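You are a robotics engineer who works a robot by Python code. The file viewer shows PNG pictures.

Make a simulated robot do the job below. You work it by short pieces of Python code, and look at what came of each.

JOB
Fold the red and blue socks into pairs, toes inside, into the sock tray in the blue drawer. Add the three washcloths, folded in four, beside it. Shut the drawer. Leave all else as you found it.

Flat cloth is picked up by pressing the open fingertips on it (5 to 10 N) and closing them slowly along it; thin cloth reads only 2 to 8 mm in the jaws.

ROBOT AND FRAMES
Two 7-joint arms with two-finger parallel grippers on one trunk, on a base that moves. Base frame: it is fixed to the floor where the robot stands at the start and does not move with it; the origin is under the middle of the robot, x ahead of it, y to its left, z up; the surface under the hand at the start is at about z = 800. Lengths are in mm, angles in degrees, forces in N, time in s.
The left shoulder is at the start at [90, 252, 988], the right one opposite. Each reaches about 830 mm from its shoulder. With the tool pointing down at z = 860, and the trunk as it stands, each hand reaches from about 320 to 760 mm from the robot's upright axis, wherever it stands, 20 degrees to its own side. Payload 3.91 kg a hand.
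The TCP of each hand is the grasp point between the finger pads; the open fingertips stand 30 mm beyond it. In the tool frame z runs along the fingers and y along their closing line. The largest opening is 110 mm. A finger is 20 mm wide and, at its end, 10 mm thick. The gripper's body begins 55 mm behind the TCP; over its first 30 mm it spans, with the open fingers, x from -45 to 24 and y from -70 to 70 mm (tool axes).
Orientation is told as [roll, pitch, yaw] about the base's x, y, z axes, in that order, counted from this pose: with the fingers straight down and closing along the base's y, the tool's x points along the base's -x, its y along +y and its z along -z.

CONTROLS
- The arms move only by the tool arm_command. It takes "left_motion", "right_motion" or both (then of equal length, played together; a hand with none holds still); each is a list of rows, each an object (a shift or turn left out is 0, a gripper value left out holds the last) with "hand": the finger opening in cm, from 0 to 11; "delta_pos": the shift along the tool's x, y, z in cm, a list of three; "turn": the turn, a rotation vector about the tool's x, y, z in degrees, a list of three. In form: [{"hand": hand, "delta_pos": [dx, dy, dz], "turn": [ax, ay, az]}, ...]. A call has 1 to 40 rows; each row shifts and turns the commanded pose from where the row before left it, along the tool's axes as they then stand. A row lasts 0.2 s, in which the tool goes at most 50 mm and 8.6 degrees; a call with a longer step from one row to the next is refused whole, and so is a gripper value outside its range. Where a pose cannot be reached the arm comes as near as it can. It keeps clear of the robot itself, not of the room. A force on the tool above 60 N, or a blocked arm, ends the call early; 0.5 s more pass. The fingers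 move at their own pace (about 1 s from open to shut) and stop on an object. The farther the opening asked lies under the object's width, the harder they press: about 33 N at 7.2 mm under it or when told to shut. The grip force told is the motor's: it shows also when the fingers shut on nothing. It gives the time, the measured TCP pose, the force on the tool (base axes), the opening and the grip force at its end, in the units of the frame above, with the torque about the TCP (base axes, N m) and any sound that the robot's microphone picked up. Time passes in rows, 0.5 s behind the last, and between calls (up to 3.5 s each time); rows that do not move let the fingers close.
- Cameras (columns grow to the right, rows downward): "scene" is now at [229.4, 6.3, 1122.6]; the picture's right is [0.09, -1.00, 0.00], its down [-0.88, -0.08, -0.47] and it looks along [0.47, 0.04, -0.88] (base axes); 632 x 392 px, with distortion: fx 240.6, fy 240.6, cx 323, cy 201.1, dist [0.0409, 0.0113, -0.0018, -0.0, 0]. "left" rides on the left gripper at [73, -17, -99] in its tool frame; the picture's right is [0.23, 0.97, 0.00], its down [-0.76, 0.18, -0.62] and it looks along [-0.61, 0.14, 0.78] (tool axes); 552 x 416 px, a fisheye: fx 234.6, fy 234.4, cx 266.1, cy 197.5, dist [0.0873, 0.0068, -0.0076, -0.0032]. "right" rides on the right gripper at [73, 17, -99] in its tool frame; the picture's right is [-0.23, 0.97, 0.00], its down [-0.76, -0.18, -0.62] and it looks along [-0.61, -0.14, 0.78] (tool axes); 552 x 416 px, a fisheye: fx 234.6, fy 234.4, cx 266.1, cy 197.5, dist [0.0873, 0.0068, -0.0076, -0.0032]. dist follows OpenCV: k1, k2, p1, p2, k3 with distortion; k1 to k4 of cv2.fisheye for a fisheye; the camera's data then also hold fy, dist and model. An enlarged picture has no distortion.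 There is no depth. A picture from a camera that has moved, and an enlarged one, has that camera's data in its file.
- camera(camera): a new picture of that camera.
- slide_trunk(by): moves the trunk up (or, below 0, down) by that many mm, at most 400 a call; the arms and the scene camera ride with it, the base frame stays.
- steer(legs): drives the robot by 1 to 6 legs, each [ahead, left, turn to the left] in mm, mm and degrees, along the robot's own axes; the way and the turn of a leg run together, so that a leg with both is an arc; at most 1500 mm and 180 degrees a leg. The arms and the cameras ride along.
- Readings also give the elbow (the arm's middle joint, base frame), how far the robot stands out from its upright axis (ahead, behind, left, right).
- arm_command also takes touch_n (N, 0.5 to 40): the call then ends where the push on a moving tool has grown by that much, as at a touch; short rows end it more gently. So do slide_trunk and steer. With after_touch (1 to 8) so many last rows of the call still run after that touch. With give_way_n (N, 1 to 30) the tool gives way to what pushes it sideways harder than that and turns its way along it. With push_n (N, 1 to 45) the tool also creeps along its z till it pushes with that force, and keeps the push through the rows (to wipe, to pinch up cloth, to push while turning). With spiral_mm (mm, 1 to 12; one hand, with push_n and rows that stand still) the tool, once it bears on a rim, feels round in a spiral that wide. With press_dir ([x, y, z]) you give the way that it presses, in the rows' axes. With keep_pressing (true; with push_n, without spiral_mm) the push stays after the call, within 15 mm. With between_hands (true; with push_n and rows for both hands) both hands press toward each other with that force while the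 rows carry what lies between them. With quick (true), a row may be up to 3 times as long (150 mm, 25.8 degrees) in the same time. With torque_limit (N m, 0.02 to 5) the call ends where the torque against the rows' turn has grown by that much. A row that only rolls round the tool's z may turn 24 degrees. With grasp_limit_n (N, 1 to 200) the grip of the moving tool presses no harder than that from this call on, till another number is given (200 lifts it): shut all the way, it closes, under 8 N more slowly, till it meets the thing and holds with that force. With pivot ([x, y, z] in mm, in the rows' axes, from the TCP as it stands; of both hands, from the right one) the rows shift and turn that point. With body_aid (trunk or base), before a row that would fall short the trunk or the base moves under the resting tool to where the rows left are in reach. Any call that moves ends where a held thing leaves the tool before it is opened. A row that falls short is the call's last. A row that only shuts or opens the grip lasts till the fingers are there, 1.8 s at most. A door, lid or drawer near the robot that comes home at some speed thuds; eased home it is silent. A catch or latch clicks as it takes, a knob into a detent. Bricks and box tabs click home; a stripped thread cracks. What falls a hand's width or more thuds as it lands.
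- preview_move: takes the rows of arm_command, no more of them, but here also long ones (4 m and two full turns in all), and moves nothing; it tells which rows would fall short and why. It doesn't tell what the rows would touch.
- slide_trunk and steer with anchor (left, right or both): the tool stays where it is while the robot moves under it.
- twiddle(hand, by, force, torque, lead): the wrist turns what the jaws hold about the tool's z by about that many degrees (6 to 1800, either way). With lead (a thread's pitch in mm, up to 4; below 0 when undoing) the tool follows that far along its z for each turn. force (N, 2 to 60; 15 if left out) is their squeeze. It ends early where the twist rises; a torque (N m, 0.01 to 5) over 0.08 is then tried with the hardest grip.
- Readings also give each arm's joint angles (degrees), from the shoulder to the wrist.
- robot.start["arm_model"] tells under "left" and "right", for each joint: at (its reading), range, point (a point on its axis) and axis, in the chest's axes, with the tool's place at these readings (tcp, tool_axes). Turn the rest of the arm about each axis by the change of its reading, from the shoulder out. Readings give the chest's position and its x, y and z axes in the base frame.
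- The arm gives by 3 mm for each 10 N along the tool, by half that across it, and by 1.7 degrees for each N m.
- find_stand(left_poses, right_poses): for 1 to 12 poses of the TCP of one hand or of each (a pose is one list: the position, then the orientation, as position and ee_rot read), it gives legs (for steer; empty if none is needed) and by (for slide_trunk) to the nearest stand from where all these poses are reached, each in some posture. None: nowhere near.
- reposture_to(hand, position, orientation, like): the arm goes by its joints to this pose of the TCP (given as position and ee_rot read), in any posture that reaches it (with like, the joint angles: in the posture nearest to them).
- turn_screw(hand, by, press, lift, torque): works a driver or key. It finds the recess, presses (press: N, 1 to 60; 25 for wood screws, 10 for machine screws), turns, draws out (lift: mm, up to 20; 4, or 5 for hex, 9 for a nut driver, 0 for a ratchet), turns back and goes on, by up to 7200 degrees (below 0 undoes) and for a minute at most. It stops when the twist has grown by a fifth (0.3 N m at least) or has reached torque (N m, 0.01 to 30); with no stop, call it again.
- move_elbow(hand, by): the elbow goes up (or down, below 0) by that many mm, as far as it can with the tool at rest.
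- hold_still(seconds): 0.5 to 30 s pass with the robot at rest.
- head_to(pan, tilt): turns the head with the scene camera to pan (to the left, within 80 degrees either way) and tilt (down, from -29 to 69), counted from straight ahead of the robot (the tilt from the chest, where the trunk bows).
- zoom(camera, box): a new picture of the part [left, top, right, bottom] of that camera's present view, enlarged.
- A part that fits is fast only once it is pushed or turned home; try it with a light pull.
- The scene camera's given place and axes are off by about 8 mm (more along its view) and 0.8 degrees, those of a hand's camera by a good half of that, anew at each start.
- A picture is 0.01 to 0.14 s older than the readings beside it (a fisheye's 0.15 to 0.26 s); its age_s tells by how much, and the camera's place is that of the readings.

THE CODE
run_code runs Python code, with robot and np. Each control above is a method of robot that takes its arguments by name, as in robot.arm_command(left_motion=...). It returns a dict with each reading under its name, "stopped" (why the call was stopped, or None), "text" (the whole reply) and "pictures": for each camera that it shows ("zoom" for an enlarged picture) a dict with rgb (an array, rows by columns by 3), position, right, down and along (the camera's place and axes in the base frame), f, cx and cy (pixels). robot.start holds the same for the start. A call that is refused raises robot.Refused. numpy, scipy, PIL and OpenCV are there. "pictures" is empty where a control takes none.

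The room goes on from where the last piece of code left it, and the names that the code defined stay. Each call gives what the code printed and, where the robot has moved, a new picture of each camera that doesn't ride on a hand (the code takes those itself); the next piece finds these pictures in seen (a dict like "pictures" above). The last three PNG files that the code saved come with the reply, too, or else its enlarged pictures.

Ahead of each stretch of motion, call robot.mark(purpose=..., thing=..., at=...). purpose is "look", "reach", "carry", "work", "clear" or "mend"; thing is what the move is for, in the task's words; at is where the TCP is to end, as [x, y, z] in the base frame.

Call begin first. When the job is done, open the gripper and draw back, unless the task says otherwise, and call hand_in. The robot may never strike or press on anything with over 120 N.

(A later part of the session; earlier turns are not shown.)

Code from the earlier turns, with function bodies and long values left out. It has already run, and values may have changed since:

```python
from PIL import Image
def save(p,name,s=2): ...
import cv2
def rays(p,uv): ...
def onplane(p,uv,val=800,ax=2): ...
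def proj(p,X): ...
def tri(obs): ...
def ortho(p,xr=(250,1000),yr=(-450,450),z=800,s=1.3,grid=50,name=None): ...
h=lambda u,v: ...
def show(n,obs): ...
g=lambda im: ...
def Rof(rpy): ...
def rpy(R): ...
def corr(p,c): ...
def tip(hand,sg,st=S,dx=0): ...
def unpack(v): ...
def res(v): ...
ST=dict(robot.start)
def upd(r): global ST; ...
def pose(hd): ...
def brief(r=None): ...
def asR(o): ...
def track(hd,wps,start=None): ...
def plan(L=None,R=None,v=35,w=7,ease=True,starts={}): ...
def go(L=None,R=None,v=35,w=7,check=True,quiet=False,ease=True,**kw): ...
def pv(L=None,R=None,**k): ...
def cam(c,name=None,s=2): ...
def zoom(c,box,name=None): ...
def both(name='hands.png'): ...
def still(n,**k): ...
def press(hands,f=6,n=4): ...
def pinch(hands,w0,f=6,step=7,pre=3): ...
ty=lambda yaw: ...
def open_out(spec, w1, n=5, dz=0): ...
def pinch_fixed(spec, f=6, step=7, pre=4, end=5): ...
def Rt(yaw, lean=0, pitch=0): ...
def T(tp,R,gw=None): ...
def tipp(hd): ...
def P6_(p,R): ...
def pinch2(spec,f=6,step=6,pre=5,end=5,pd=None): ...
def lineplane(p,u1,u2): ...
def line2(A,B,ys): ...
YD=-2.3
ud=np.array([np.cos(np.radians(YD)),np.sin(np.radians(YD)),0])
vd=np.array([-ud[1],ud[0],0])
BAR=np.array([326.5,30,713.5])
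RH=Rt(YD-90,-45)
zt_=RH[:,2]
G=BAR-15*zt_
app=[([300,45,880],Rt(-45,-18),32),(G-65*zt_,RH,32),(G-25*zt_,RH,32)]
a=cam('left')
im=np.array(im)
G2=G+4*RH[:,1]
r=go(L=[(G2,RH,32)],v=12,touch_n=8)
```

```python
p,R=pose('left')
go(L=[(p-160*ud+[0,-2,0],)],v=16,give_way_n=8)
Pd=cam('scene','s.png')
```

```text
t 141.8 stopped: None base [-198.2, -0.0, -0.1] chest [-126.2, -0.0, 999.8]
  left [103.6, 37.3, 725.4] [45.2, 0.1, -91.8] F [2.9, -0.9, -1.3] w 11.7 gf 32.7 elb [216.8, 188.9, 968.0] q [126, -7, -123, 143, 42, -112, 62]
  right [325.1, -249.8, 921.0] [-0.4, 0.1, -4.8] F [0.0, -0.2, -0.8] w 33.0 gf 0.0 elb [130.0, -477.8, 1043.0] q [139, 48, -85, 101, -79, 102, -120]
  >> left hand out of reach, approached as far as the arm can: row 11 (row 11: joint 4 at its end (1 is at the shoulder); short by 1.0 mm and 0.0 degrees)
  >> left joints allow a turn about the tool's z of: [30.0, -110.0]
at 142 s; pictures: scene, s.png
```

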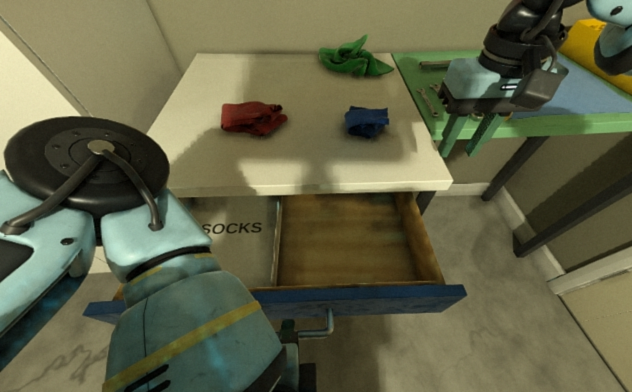

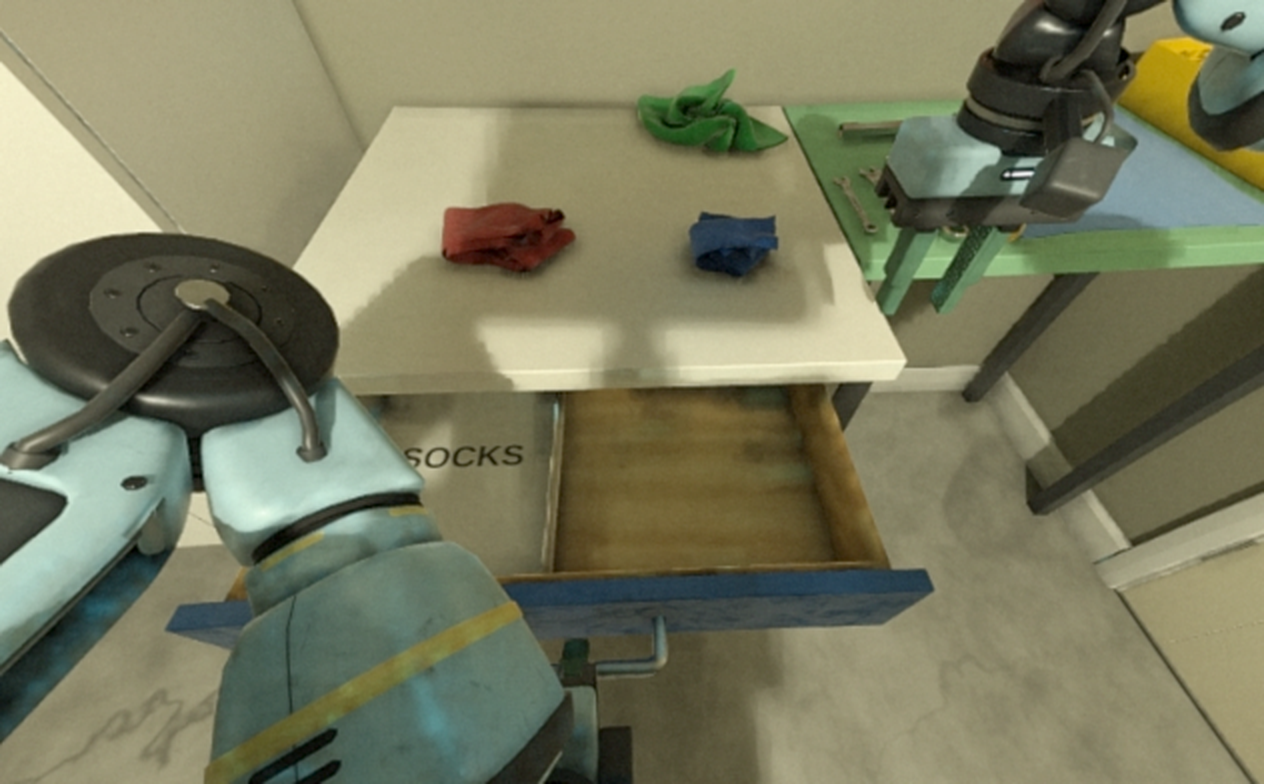

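```python
p,R=pose('left'); barp=p+15*R[:,2]
R25=Rt(YD-90,-25)
L=[(barp-15*R25[:,2],R25,26),(barp-50*R25[:,2],R25,26),([190,100,870],Rt(-92,-8),60),([330,170,915],Rt(-90,0),110)]
R_=[(None,),(None,),([350,-225,921],Rt(-45),60),([370,-205,915],Rt(-90),110)]
pv(L,R_)
robot.mark(purpose='clear',thing='blue drawer handle',at=[330,170,915])
upd(robot.arm_command(left_motion=[{'hand':2.6},{'hand':2.6}]))
go(L,R_,v=[10,15,35,35])
Pd=cam('scene','s.png'); a,b=both()
```

```text
18 rows: left hand would fall short: row 5 (row 5: joint 4 at its end (1 is at the shoulder); short by 22.0 mm and 1.0 degrees; another posture of the arm reaches the last pose; with body_aid the robot looks for a place from which the rows are in reach)
NOT RUN: left hand would fall short: row 6 (row 6: joint 4 at its end (1 is at the shoulder); short by 16.0 mm and 0.0 degrees; another posture of the arm reaches the last pose; with body_aid the robot looks for a place from which the rows are in reach)
at 143 s; pictures: scene, s.png, hands.png
```

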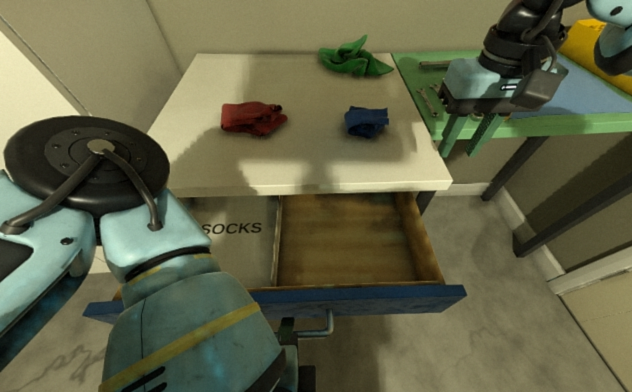

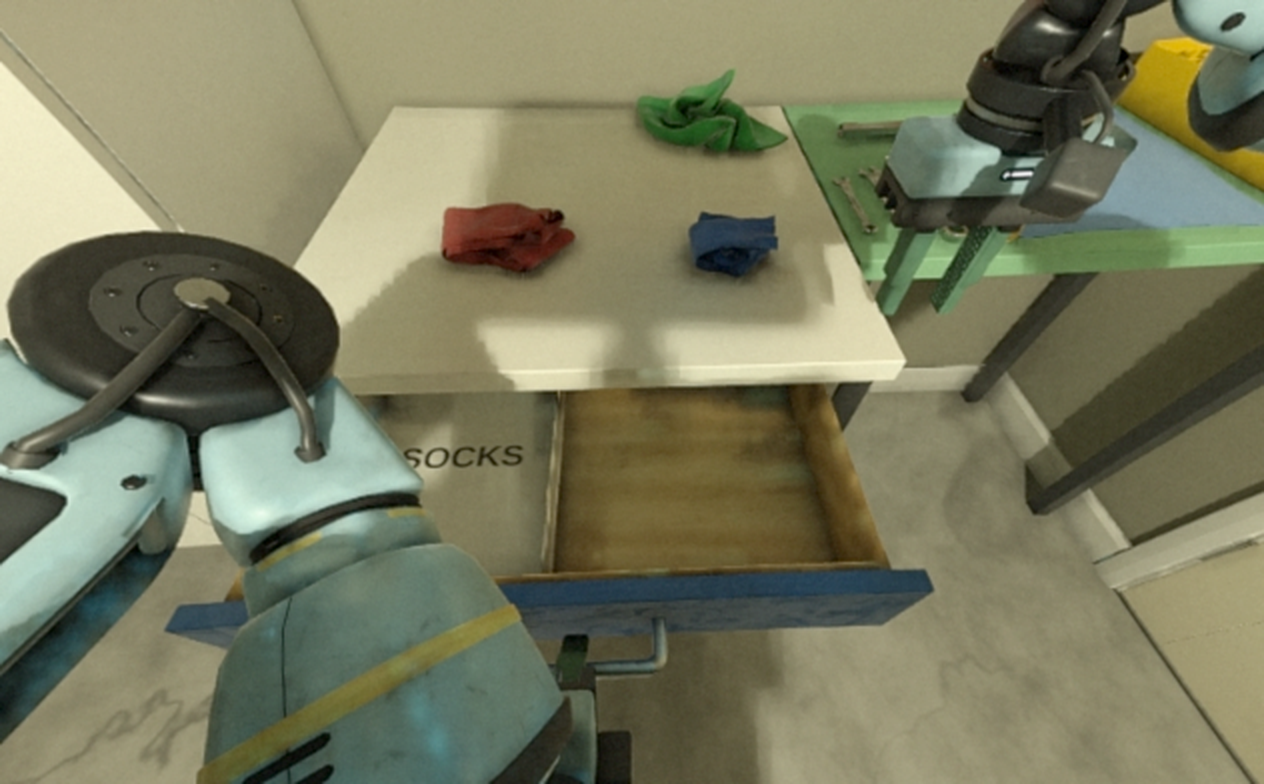

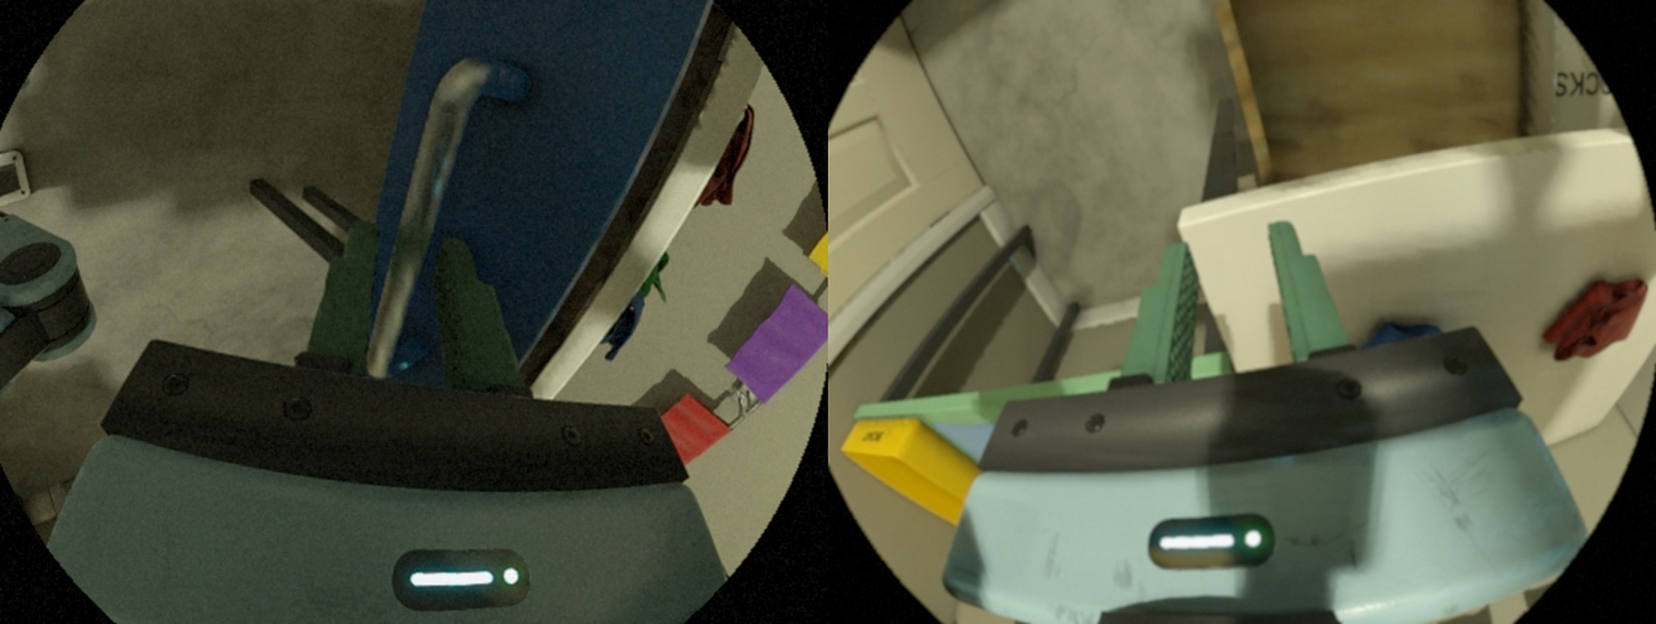

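```python
R20=Rt(YD-90,-20); R5=Rt(YD-90,-3)
L=[(barp-20*R20[:,2],R20,26),(barp+[-3,-2,60],R5,26),(barp+[10,-2,115],Rt(-92,0),26),([215,65,880],Rt(-92,0),70),([370,135,910],Rt(-90,0),110)]
R_=[(None,),(None,),([335,-240,921],Rt(-25),40),([350,-220,921],Rt(-55),70),([380,-175,915],Rt(-90),110)]
pv(L,R_)
r=go(L,R_,v=[10,18,25,35,35])
Pd=cam('scene','s.png'); a,b=both()
```

```text
20 rows: every row is in reach
t 147.1 stopped: None base [-198.2, -0.1, -0.1] chest [-126.5, -0.1, 1000.3]
  left [370.6, 135.3, 910.2] [-0.4, 0.3, -90.4] F [0.0, -0.2, -0.6] w 110.0 gf 0.0 elb [191.0, 380.1, 1053.1] q [138, 28, -88, 86, 100, -98, -31]
  right [380.0, -175.2, 915.2] [0.1, -0.2, -90.1] F [0.2, -0.2, -0.7] w 110.0 gf 0.1 elb [179.1, -403.8, 1057.9] q [140, 32, -90, 86, -79, 98, -36]
  >> left joints allow a turn about the tool's z of: [140.0, -220.0]
  >> right joints allow a turn about the tool's z of: [210.0, -130.0]
at 147 s; pictures: scene, s.png, hands.png
```

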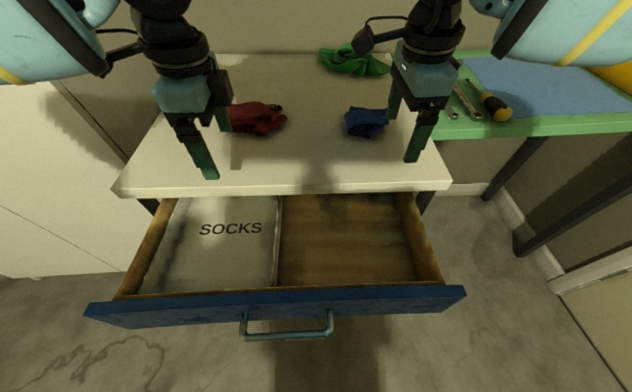

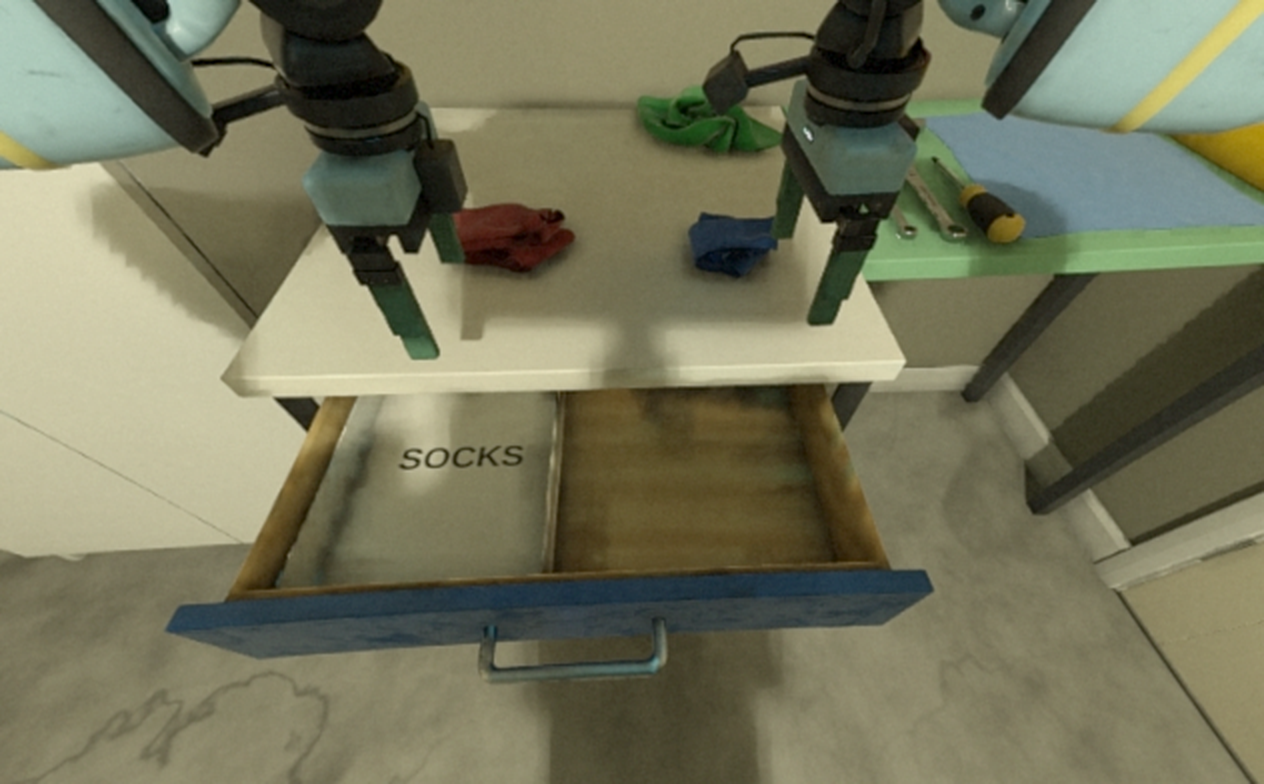

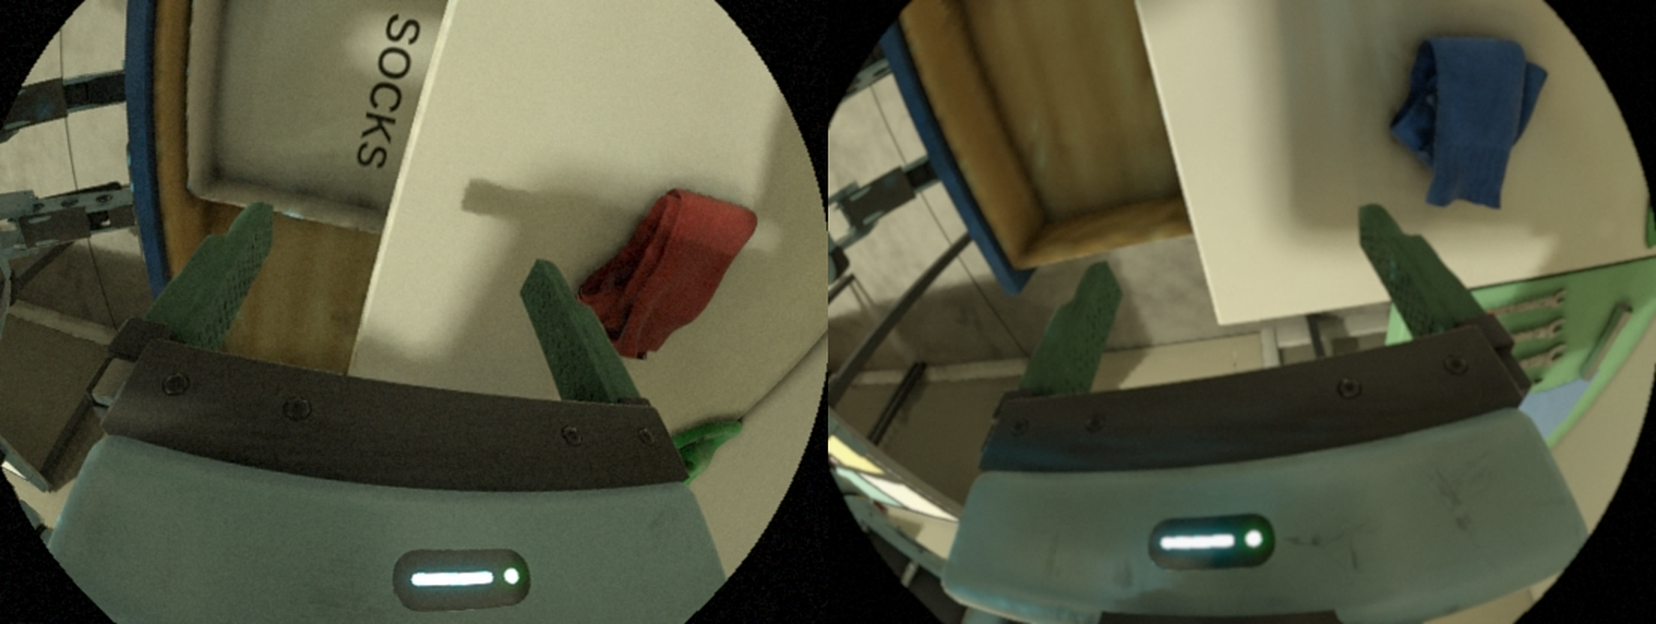

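```python
k=lambda u,v:(u/1.5,v/1.5)
show('label S left',[(Pd,h(408,458)),(a,k(403,28))])
show('label S right',[(Pd,h(514,455)),(a,k(372,156))])
show('front R top outer',[(Pd,h(933,590)),(b,k(1018-828,293))])
show('floor front right',[(Pd,h(836,562)),(b,k(1040-828,236))])
show('tray rim corner',[(Pd,h(548,572)),(a,k(190,192))])
for z_ in (672,700,715,750):
    print(z_,onplane(Pd,[h(556,400),h(548,570),h(357,400),h(278,585),h(792,390),h(836,560),h(826,388),h(890,566),h(322,400),h(228,597)],z_).round()[:,:2].tolist())
robot.mark(purpose='reach',thing='sock pairs',at=[577,128,880])
upd(robot.steer(legs=[[80,0,0]])); brief()
Pe=cam('scene','s.png')
```

```text
label S left [351.2 228.8 677.6] [1.7 2.7]
label S right [347.1 112.3 675.7] [1.3 2. ]
front R top outer [ 141.4 -246.5  757. ] [1. 1.]
floor front right [ 179.7 -200.6  722.9] [3.2 3.6]
tray rim corner [190.   63.6 720.4] [1.3 1.6]
672 [[425.0, 70.0], [210.0, 70.0], [444.0, 314.0], [220.0, 322.0], [418.0, -233.0], [198.0, -217.0], [418.0, -278.0], [188.0, -268.0], [447.0, 356.0], [214.0, 361.0]]
700 [[403.0, 65.0], [200.0, 65.0], [420.0, 296.0], [210.0, 303.0], [396.0, -220.0], [189.0, -205.0], [396.0, -262.0], [180.0, -253.0], [423.0, 335.0], [203.0, 340.0]]
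715 [[391.0, 62.0], [195.0, 63.0], [408.0, 285.0], [204.0, 292.0], [384.0, -213.0], [184.0, -199.0], [384.0, -254.0], [175.0, -245.0], [410.0, 323.0], [198.0, 328.0]]
750 [[363.0, 57.0], [182.0, 57.0], [378.0, 262.0], [191.0, 268.0], [357.0, -197.0], [172.0, -184.0], [357.0, -234.0], [164.0, -226.0], [381.0, 296.0], [185.0, 301.0]]
t 148.7 stopped: None base [-118.1, 2.9, -0.1] chest [-47.5, 0.1, 1000.3]
  left [449.0, 135.3, 910.4] [-0.2, 0.3, -90.3] F [0.1, -0.3, -0.5] w 110.0 gf 0.0 elb [270.0, 381.0, 1054.2] q [138, 28, -88, 86, 100, -98, -31]
  right [459.0, -175.1, 915.4] [0.2, -0.2, -89.9] F [0.0, -0.1, -0.7] w 110.0 gf 0.1 elb [258.0, -404.1, 1058.1] q [140, 32, -90, 86, -79, 98, -36]
at 149 s; pictures: scene, s.png
```

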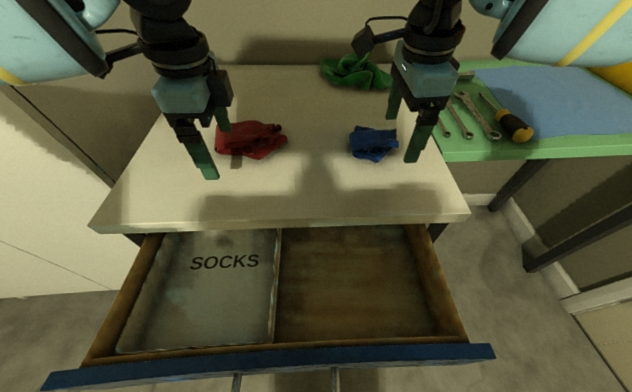

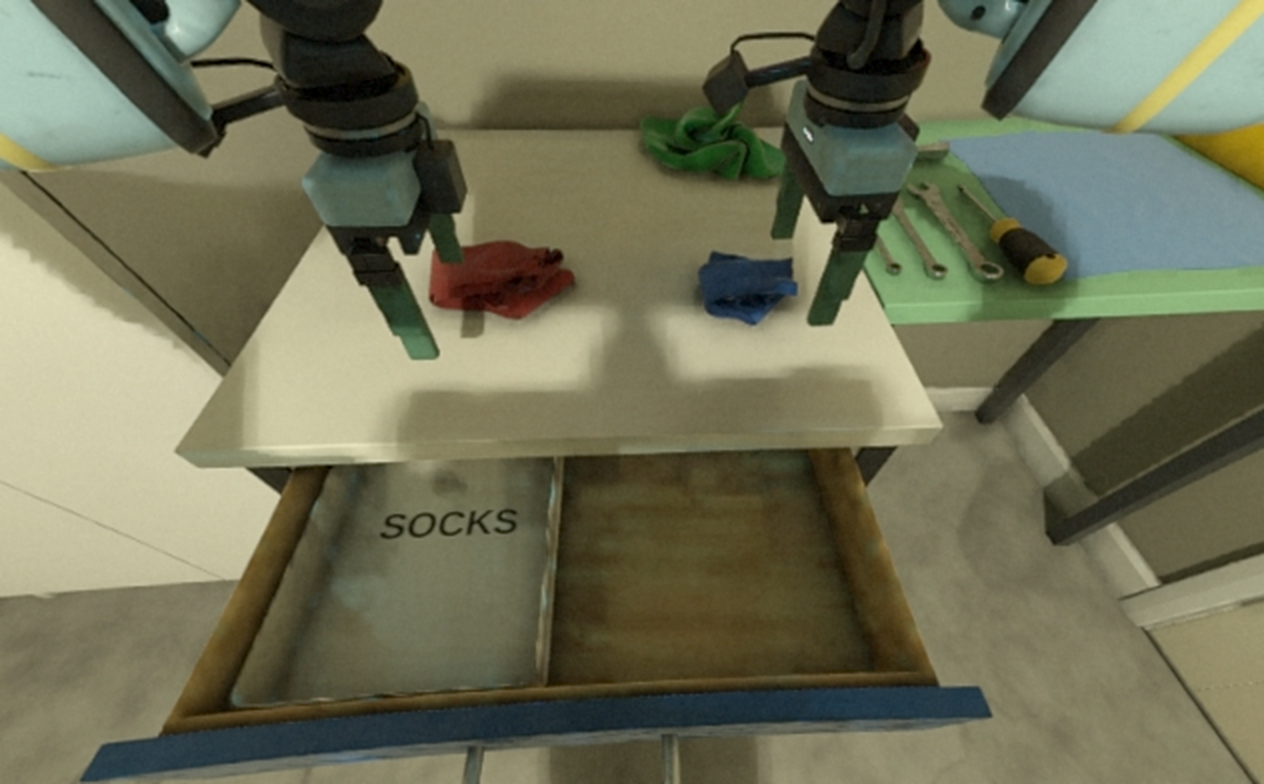

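```python
gl=np.array([577,127.]); gr=np.array([535,-146.])
L=[([*(gl-[8,0]),895],Rt(-88),110),([*gl,878],Rt(-88),110)]
R_=[([*(gr-[5,2]),897],Rt(-96),104),([*gr,880],Rt(-96),104)]
pv(L+[([*gl,831],)],R_+[([*gr,831],)])
r=go(L,R_,v=[30,15])
a,b=both()
ortho(a,xr=(480,680),yr=(0,240),z=805,s=3,grid=20,name='o1.png'); ortho(b,xr=(440,640),yr=(-260,-20),z=805,s=3,grid=20,name='o2.png');
```

```text
7 rows: every row is in reach
t 150.4 stopped: None base [-117.8, 2.9, -0.1] chest [-46.9, -0.0, 1000.3]
  left [577.4, 127.0, 877.2] [0.0, 0.1, -88.1] F [0.1, -0.2, -0.5] w 110.0 gf 0.1 elb [301.0, 258.0, 1030.1] q [133, 6, -89, 37, 93, -97, -57]
  right [535.6, -145.2, 879.6] [0.0, -0.2, -96.1] F [0.2, -0.1, -0.7] w 103.8 gf 0.1 elb [290.1, -330.0, 1039.1] q [135, 19, -92, 61, -83, 95, -41]
  >> left joints allow a turn about the tool's z of: [110.0, -230.0]
  >> right joints allow a turn about the tool's z of: [210.0, -130.0]
at 150 s; pictures: scene, hands.png, o1.png, o2.png
```

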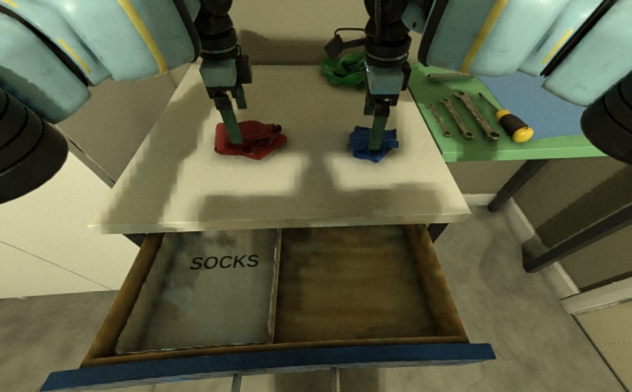

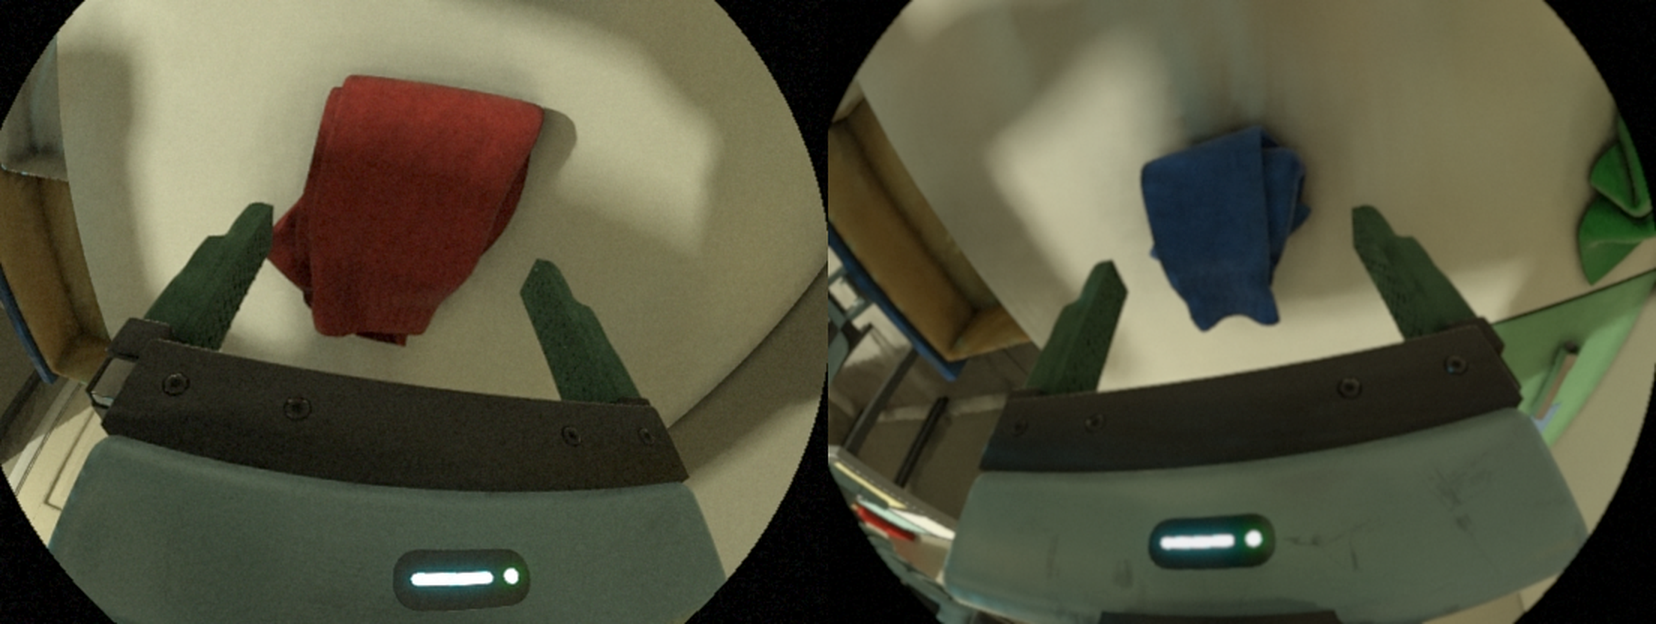

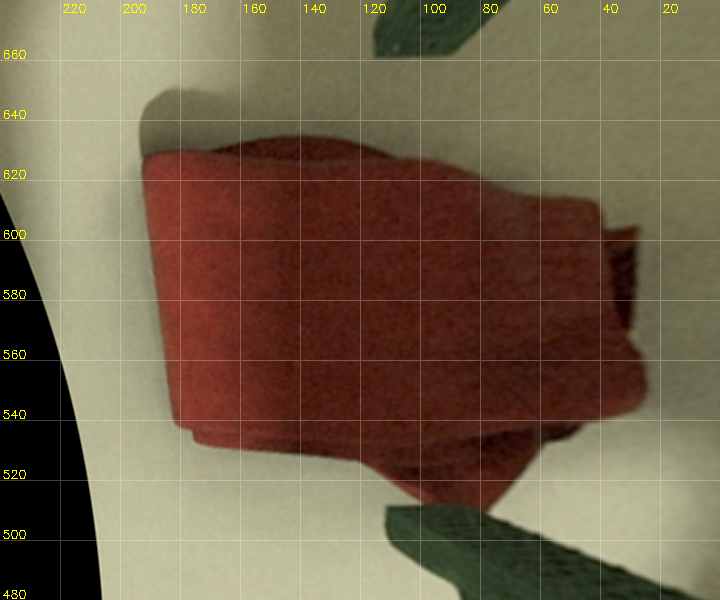

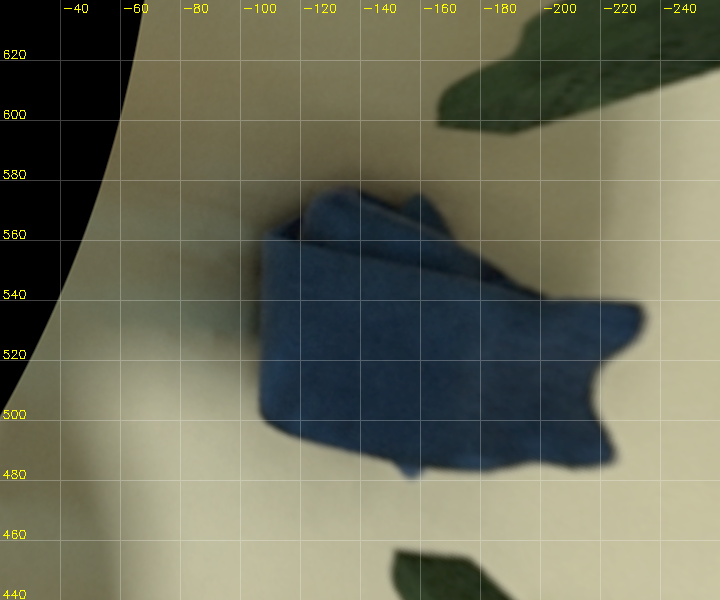

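```python
zoom('right',[190,70,350,230],'z2.png')
gl=np.array([580,126.]); gr=np.array([530,-150.])
robot.mark(purpose='reach',thing='sock pairs',at=[*gl,832])
go([([*gl,868],None,110),([*gl,838],None,110)],[([*gr,868],None,110),([*gr,838],None,110)],v=14,quiet=True)
rows=still(4)+[{'hand':w/10} for w in (100,90,80,70,60,51,43,36,30)]+still(2)
upd(robot.arm_command(left_motion=rows,right_motion=[dict(r) for r in rows],push_n=3)); brief()
a,b=both(); zoom('scene',[195,100,425,190],'z1.png');
```

```text
t 166.1 stopped: None base [-117.8, 2.9, -0.1] chest [-47.8, 0.1, 1001.5]
  left [580.0, 125.7, 835.3] [-0.2, 0.1, -88.0] F [-0.6, -0.7, 3.3] w 29.3 gf 2.9 elb [301.9, 257.0, 1011.0] q [130, 6, -92, 37, 93, -92, -57]
  right [528.7, -150.5, 832.1] [0.0, 0.0, -96.0] F [-1.6, -0.1, 3.5] w 29.3 gf 2.4 elb [289.0, -343.8, 1015.0] q [131, 21, -93, 66, -85, 91, -40]
  >> left_mean force: [-0.6, -0.46, 2.9]
  >> right_mean force: [0.01, 0.01, 2.63]
  >> left joints allow a turn about the tool's z of: [110.0, -230.0]
  >> right joints allow a turn about the tool's z of: [210.0, -130.0]
at 167 s; pictures: scene, z2.png, hands.png, z1.png
```

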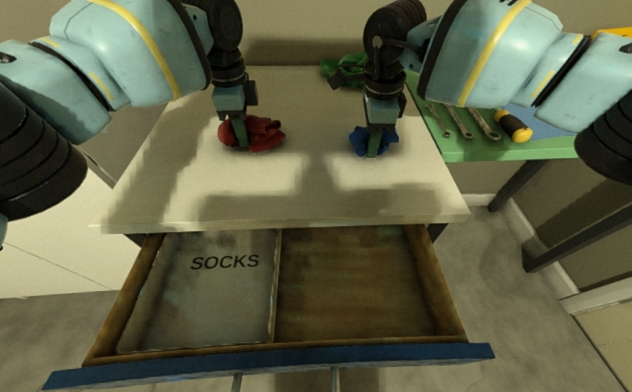

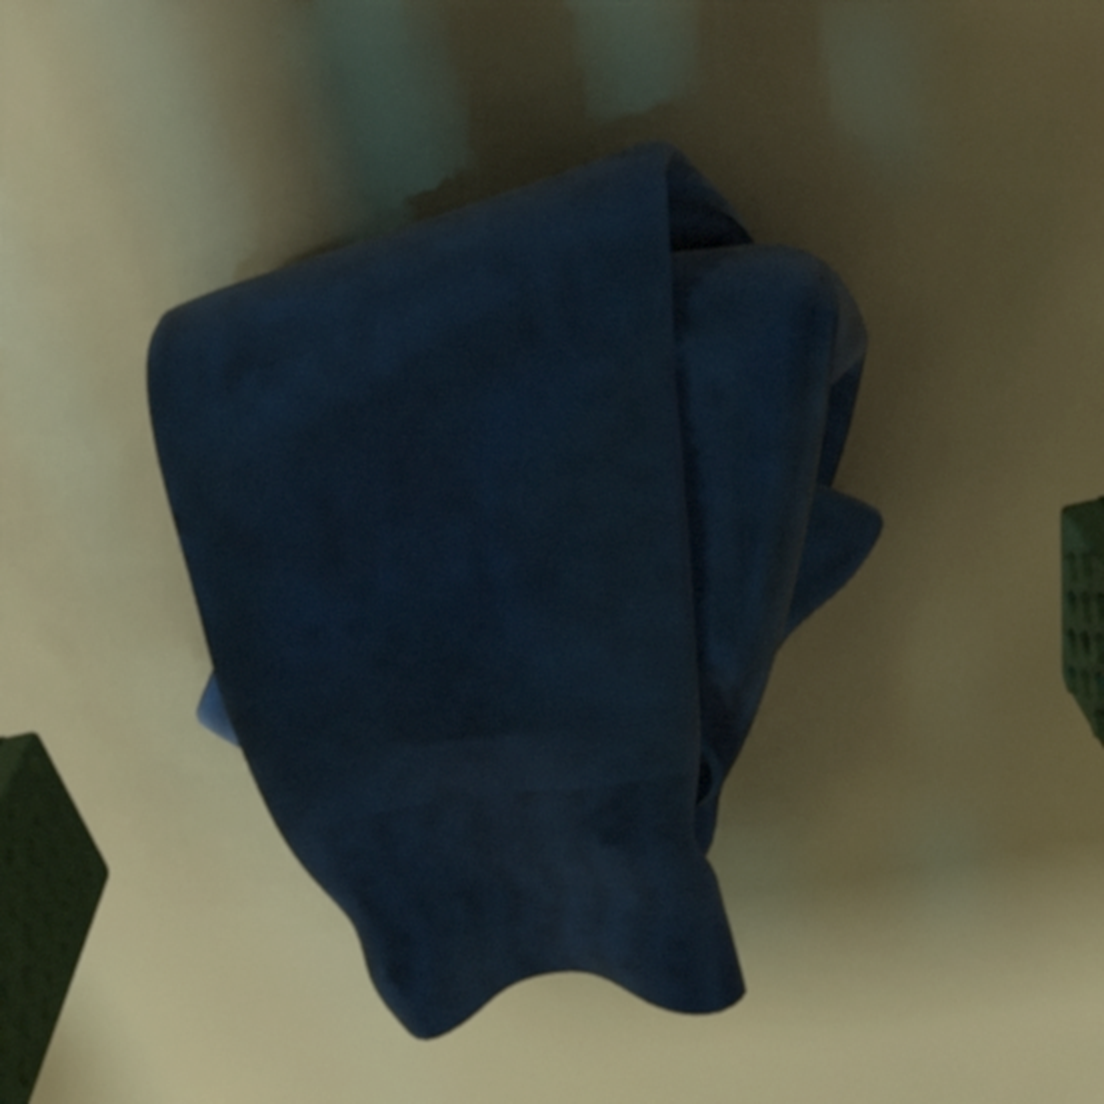

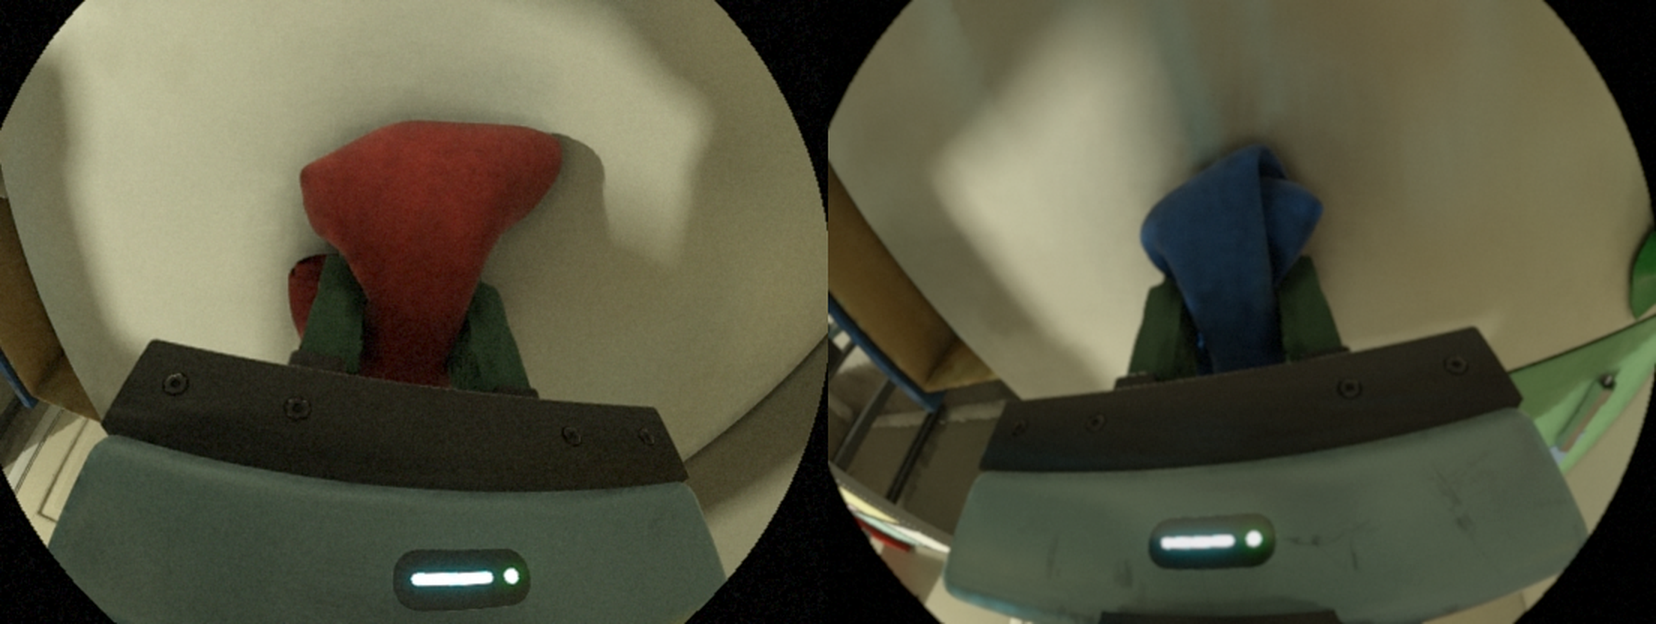

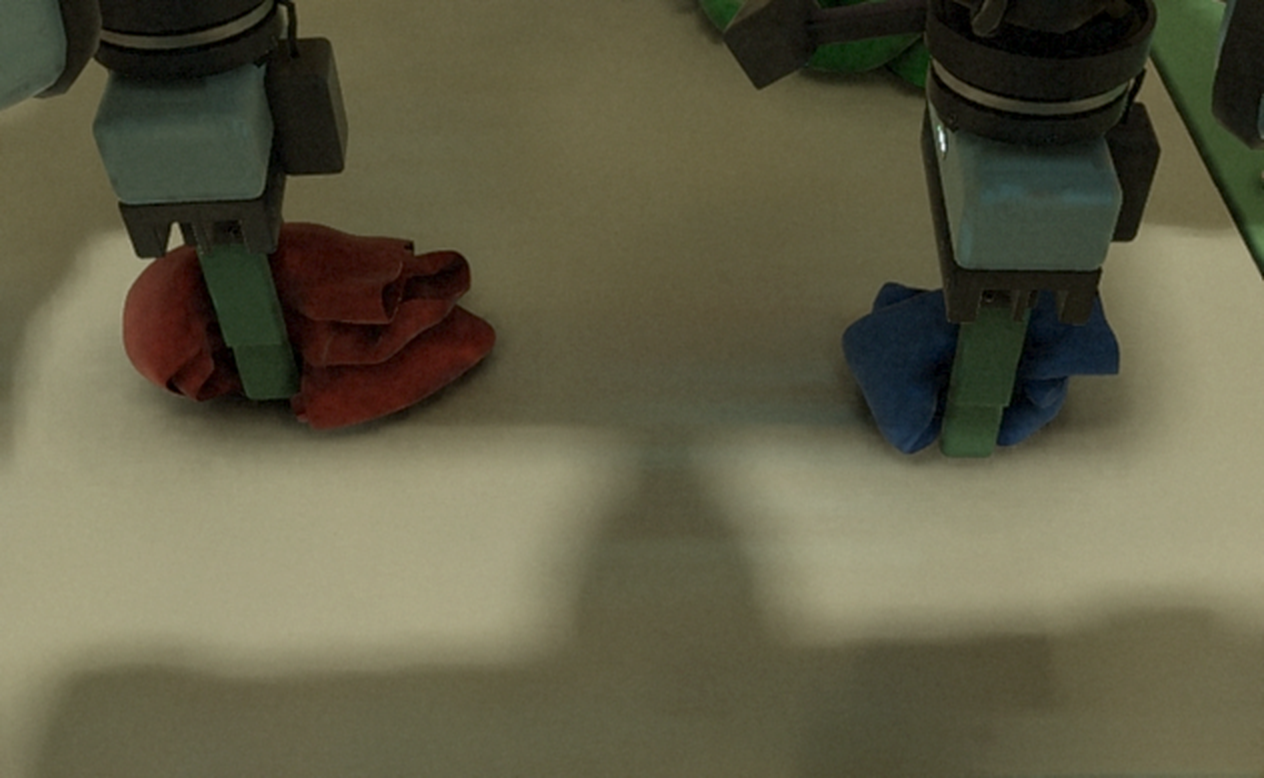

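```python
robot.mark(purpose='carry',thing='sock pairs',at=[500,140,890])
upd(robot.arm_command(left_motion=[{'hand':2.2},{'hand':2.2}],right_motion=[{'hand':2.2},{'hand':2.2}]))
go([([578,126,860],),([555,130,892],)],[([528,-150,858],),([510,-150,892],)],v=13)
a,b=both(); zoom('scene',[180,80,440,190],'z1.png');
```

```text
t 169.7 stopped: None base [-117.8, 2.9, -0.1] chest [-47.1, -0.1, 1001.3]
  left [555.7, 130.2, 891.0] [-0.2, 0.0, -88.0] F [0.2, -0.3, -0.7] w 21.1 gf 6.2 elb [297.0, 291.9, 1038.0] q [134, 12, -88, 50, 94, -98, -50]
  right [510.8, -150.3, 891.0] [0.0, 0.1, -96.0] F [-0.1, 0.0, -0.9] w 22.9 gf 2.8 elb [281.9, -354.9, 1042.9] q [136, 23, -90, 70, -83, 96, -37]
  >> left joints allow a turn about the tool's z of: [120.0, -220.0]
  >> right joints allow a turn about the tool's z of: [210.0, -130.0]
at 170 s; pictures: scene, hands.png, z1.png
```

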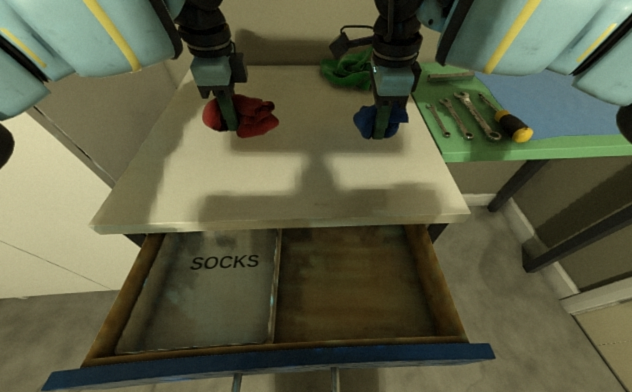

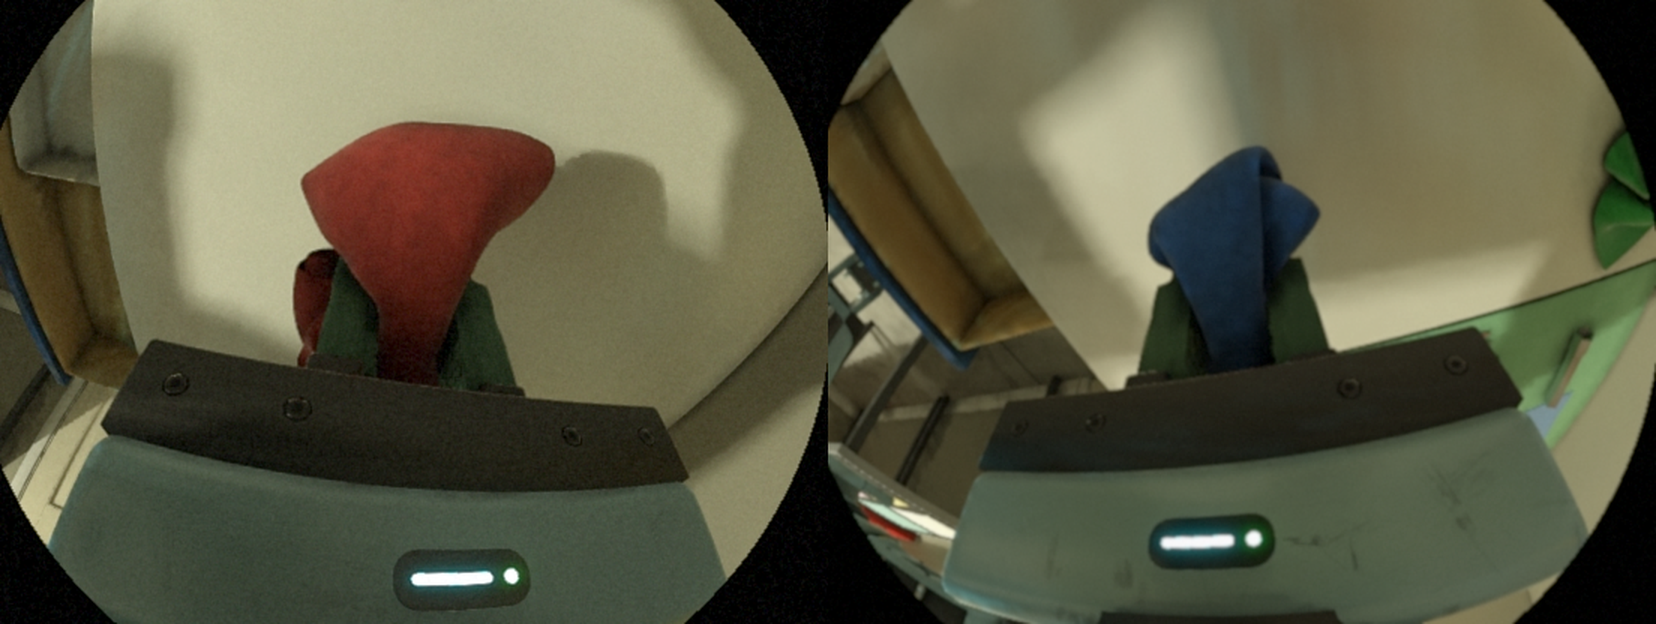

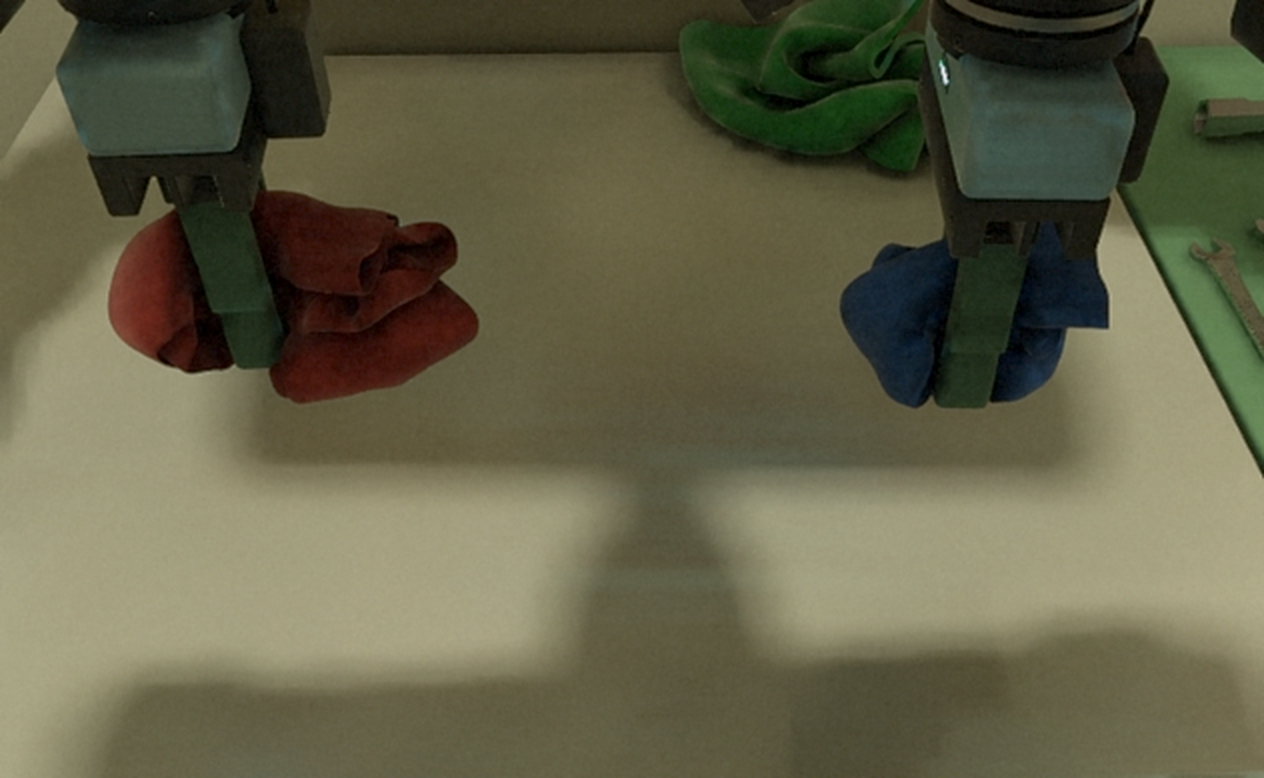

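```python
L=[([400,190,895],Rt(-50)),([280,224,865],Rt(-8)),([268,228,800],Rt(YD)),([272,228,752],Rt(YD)),([282,227,728],Rt(YD))]
R_=[([470,-140,895],Rt(-80)),([420,-120,895],Rt(-55)),([390,-110,895],Rt(-40)),([380,-105,895],Rt(-32)),([375,-100,895],Rt(-28))]
pv(L,R_)
robot.mark(purpose='carry',thing='red sock pair',at=[282,227,711])
r=go(L,R_,v=[30,30,22,18,12])
a,b=both(); zoom('scene',[60,200,320,380],'z1.png');
```

```text
17 rows: every row is in reach
t 175.8 stopped: None base [-117.8, 2.9, -0.1] chest [-47.3, 0.1, 1002.3]
  left [282.5, 227.1, 727.4] [0.2, -0.1, -2.6] F [-0.2, -0.3, -0.6] w 20.5 gf 3.5 elb [178.0, 511.9, 972.0] q [123, 56, -101, 131, 79, -81, 73]
  right [375.3, -100.7, 895.9] [0.0, 0.3, -28.2] F [0.2, -0.1, -0.9] w 22.7 gf 2.2 elb [270.0, -388.1, 1042.0] q [135, 29, -85, 103, -80, 97, -76]
  >> left joints allow a turn about the tool's z of: [240.0, -100.0]
  >> right joints allow a turn about the tool's z of: [260.0, -90.0]
at 176 s; pictures: scene, hands.png, z1.png
```

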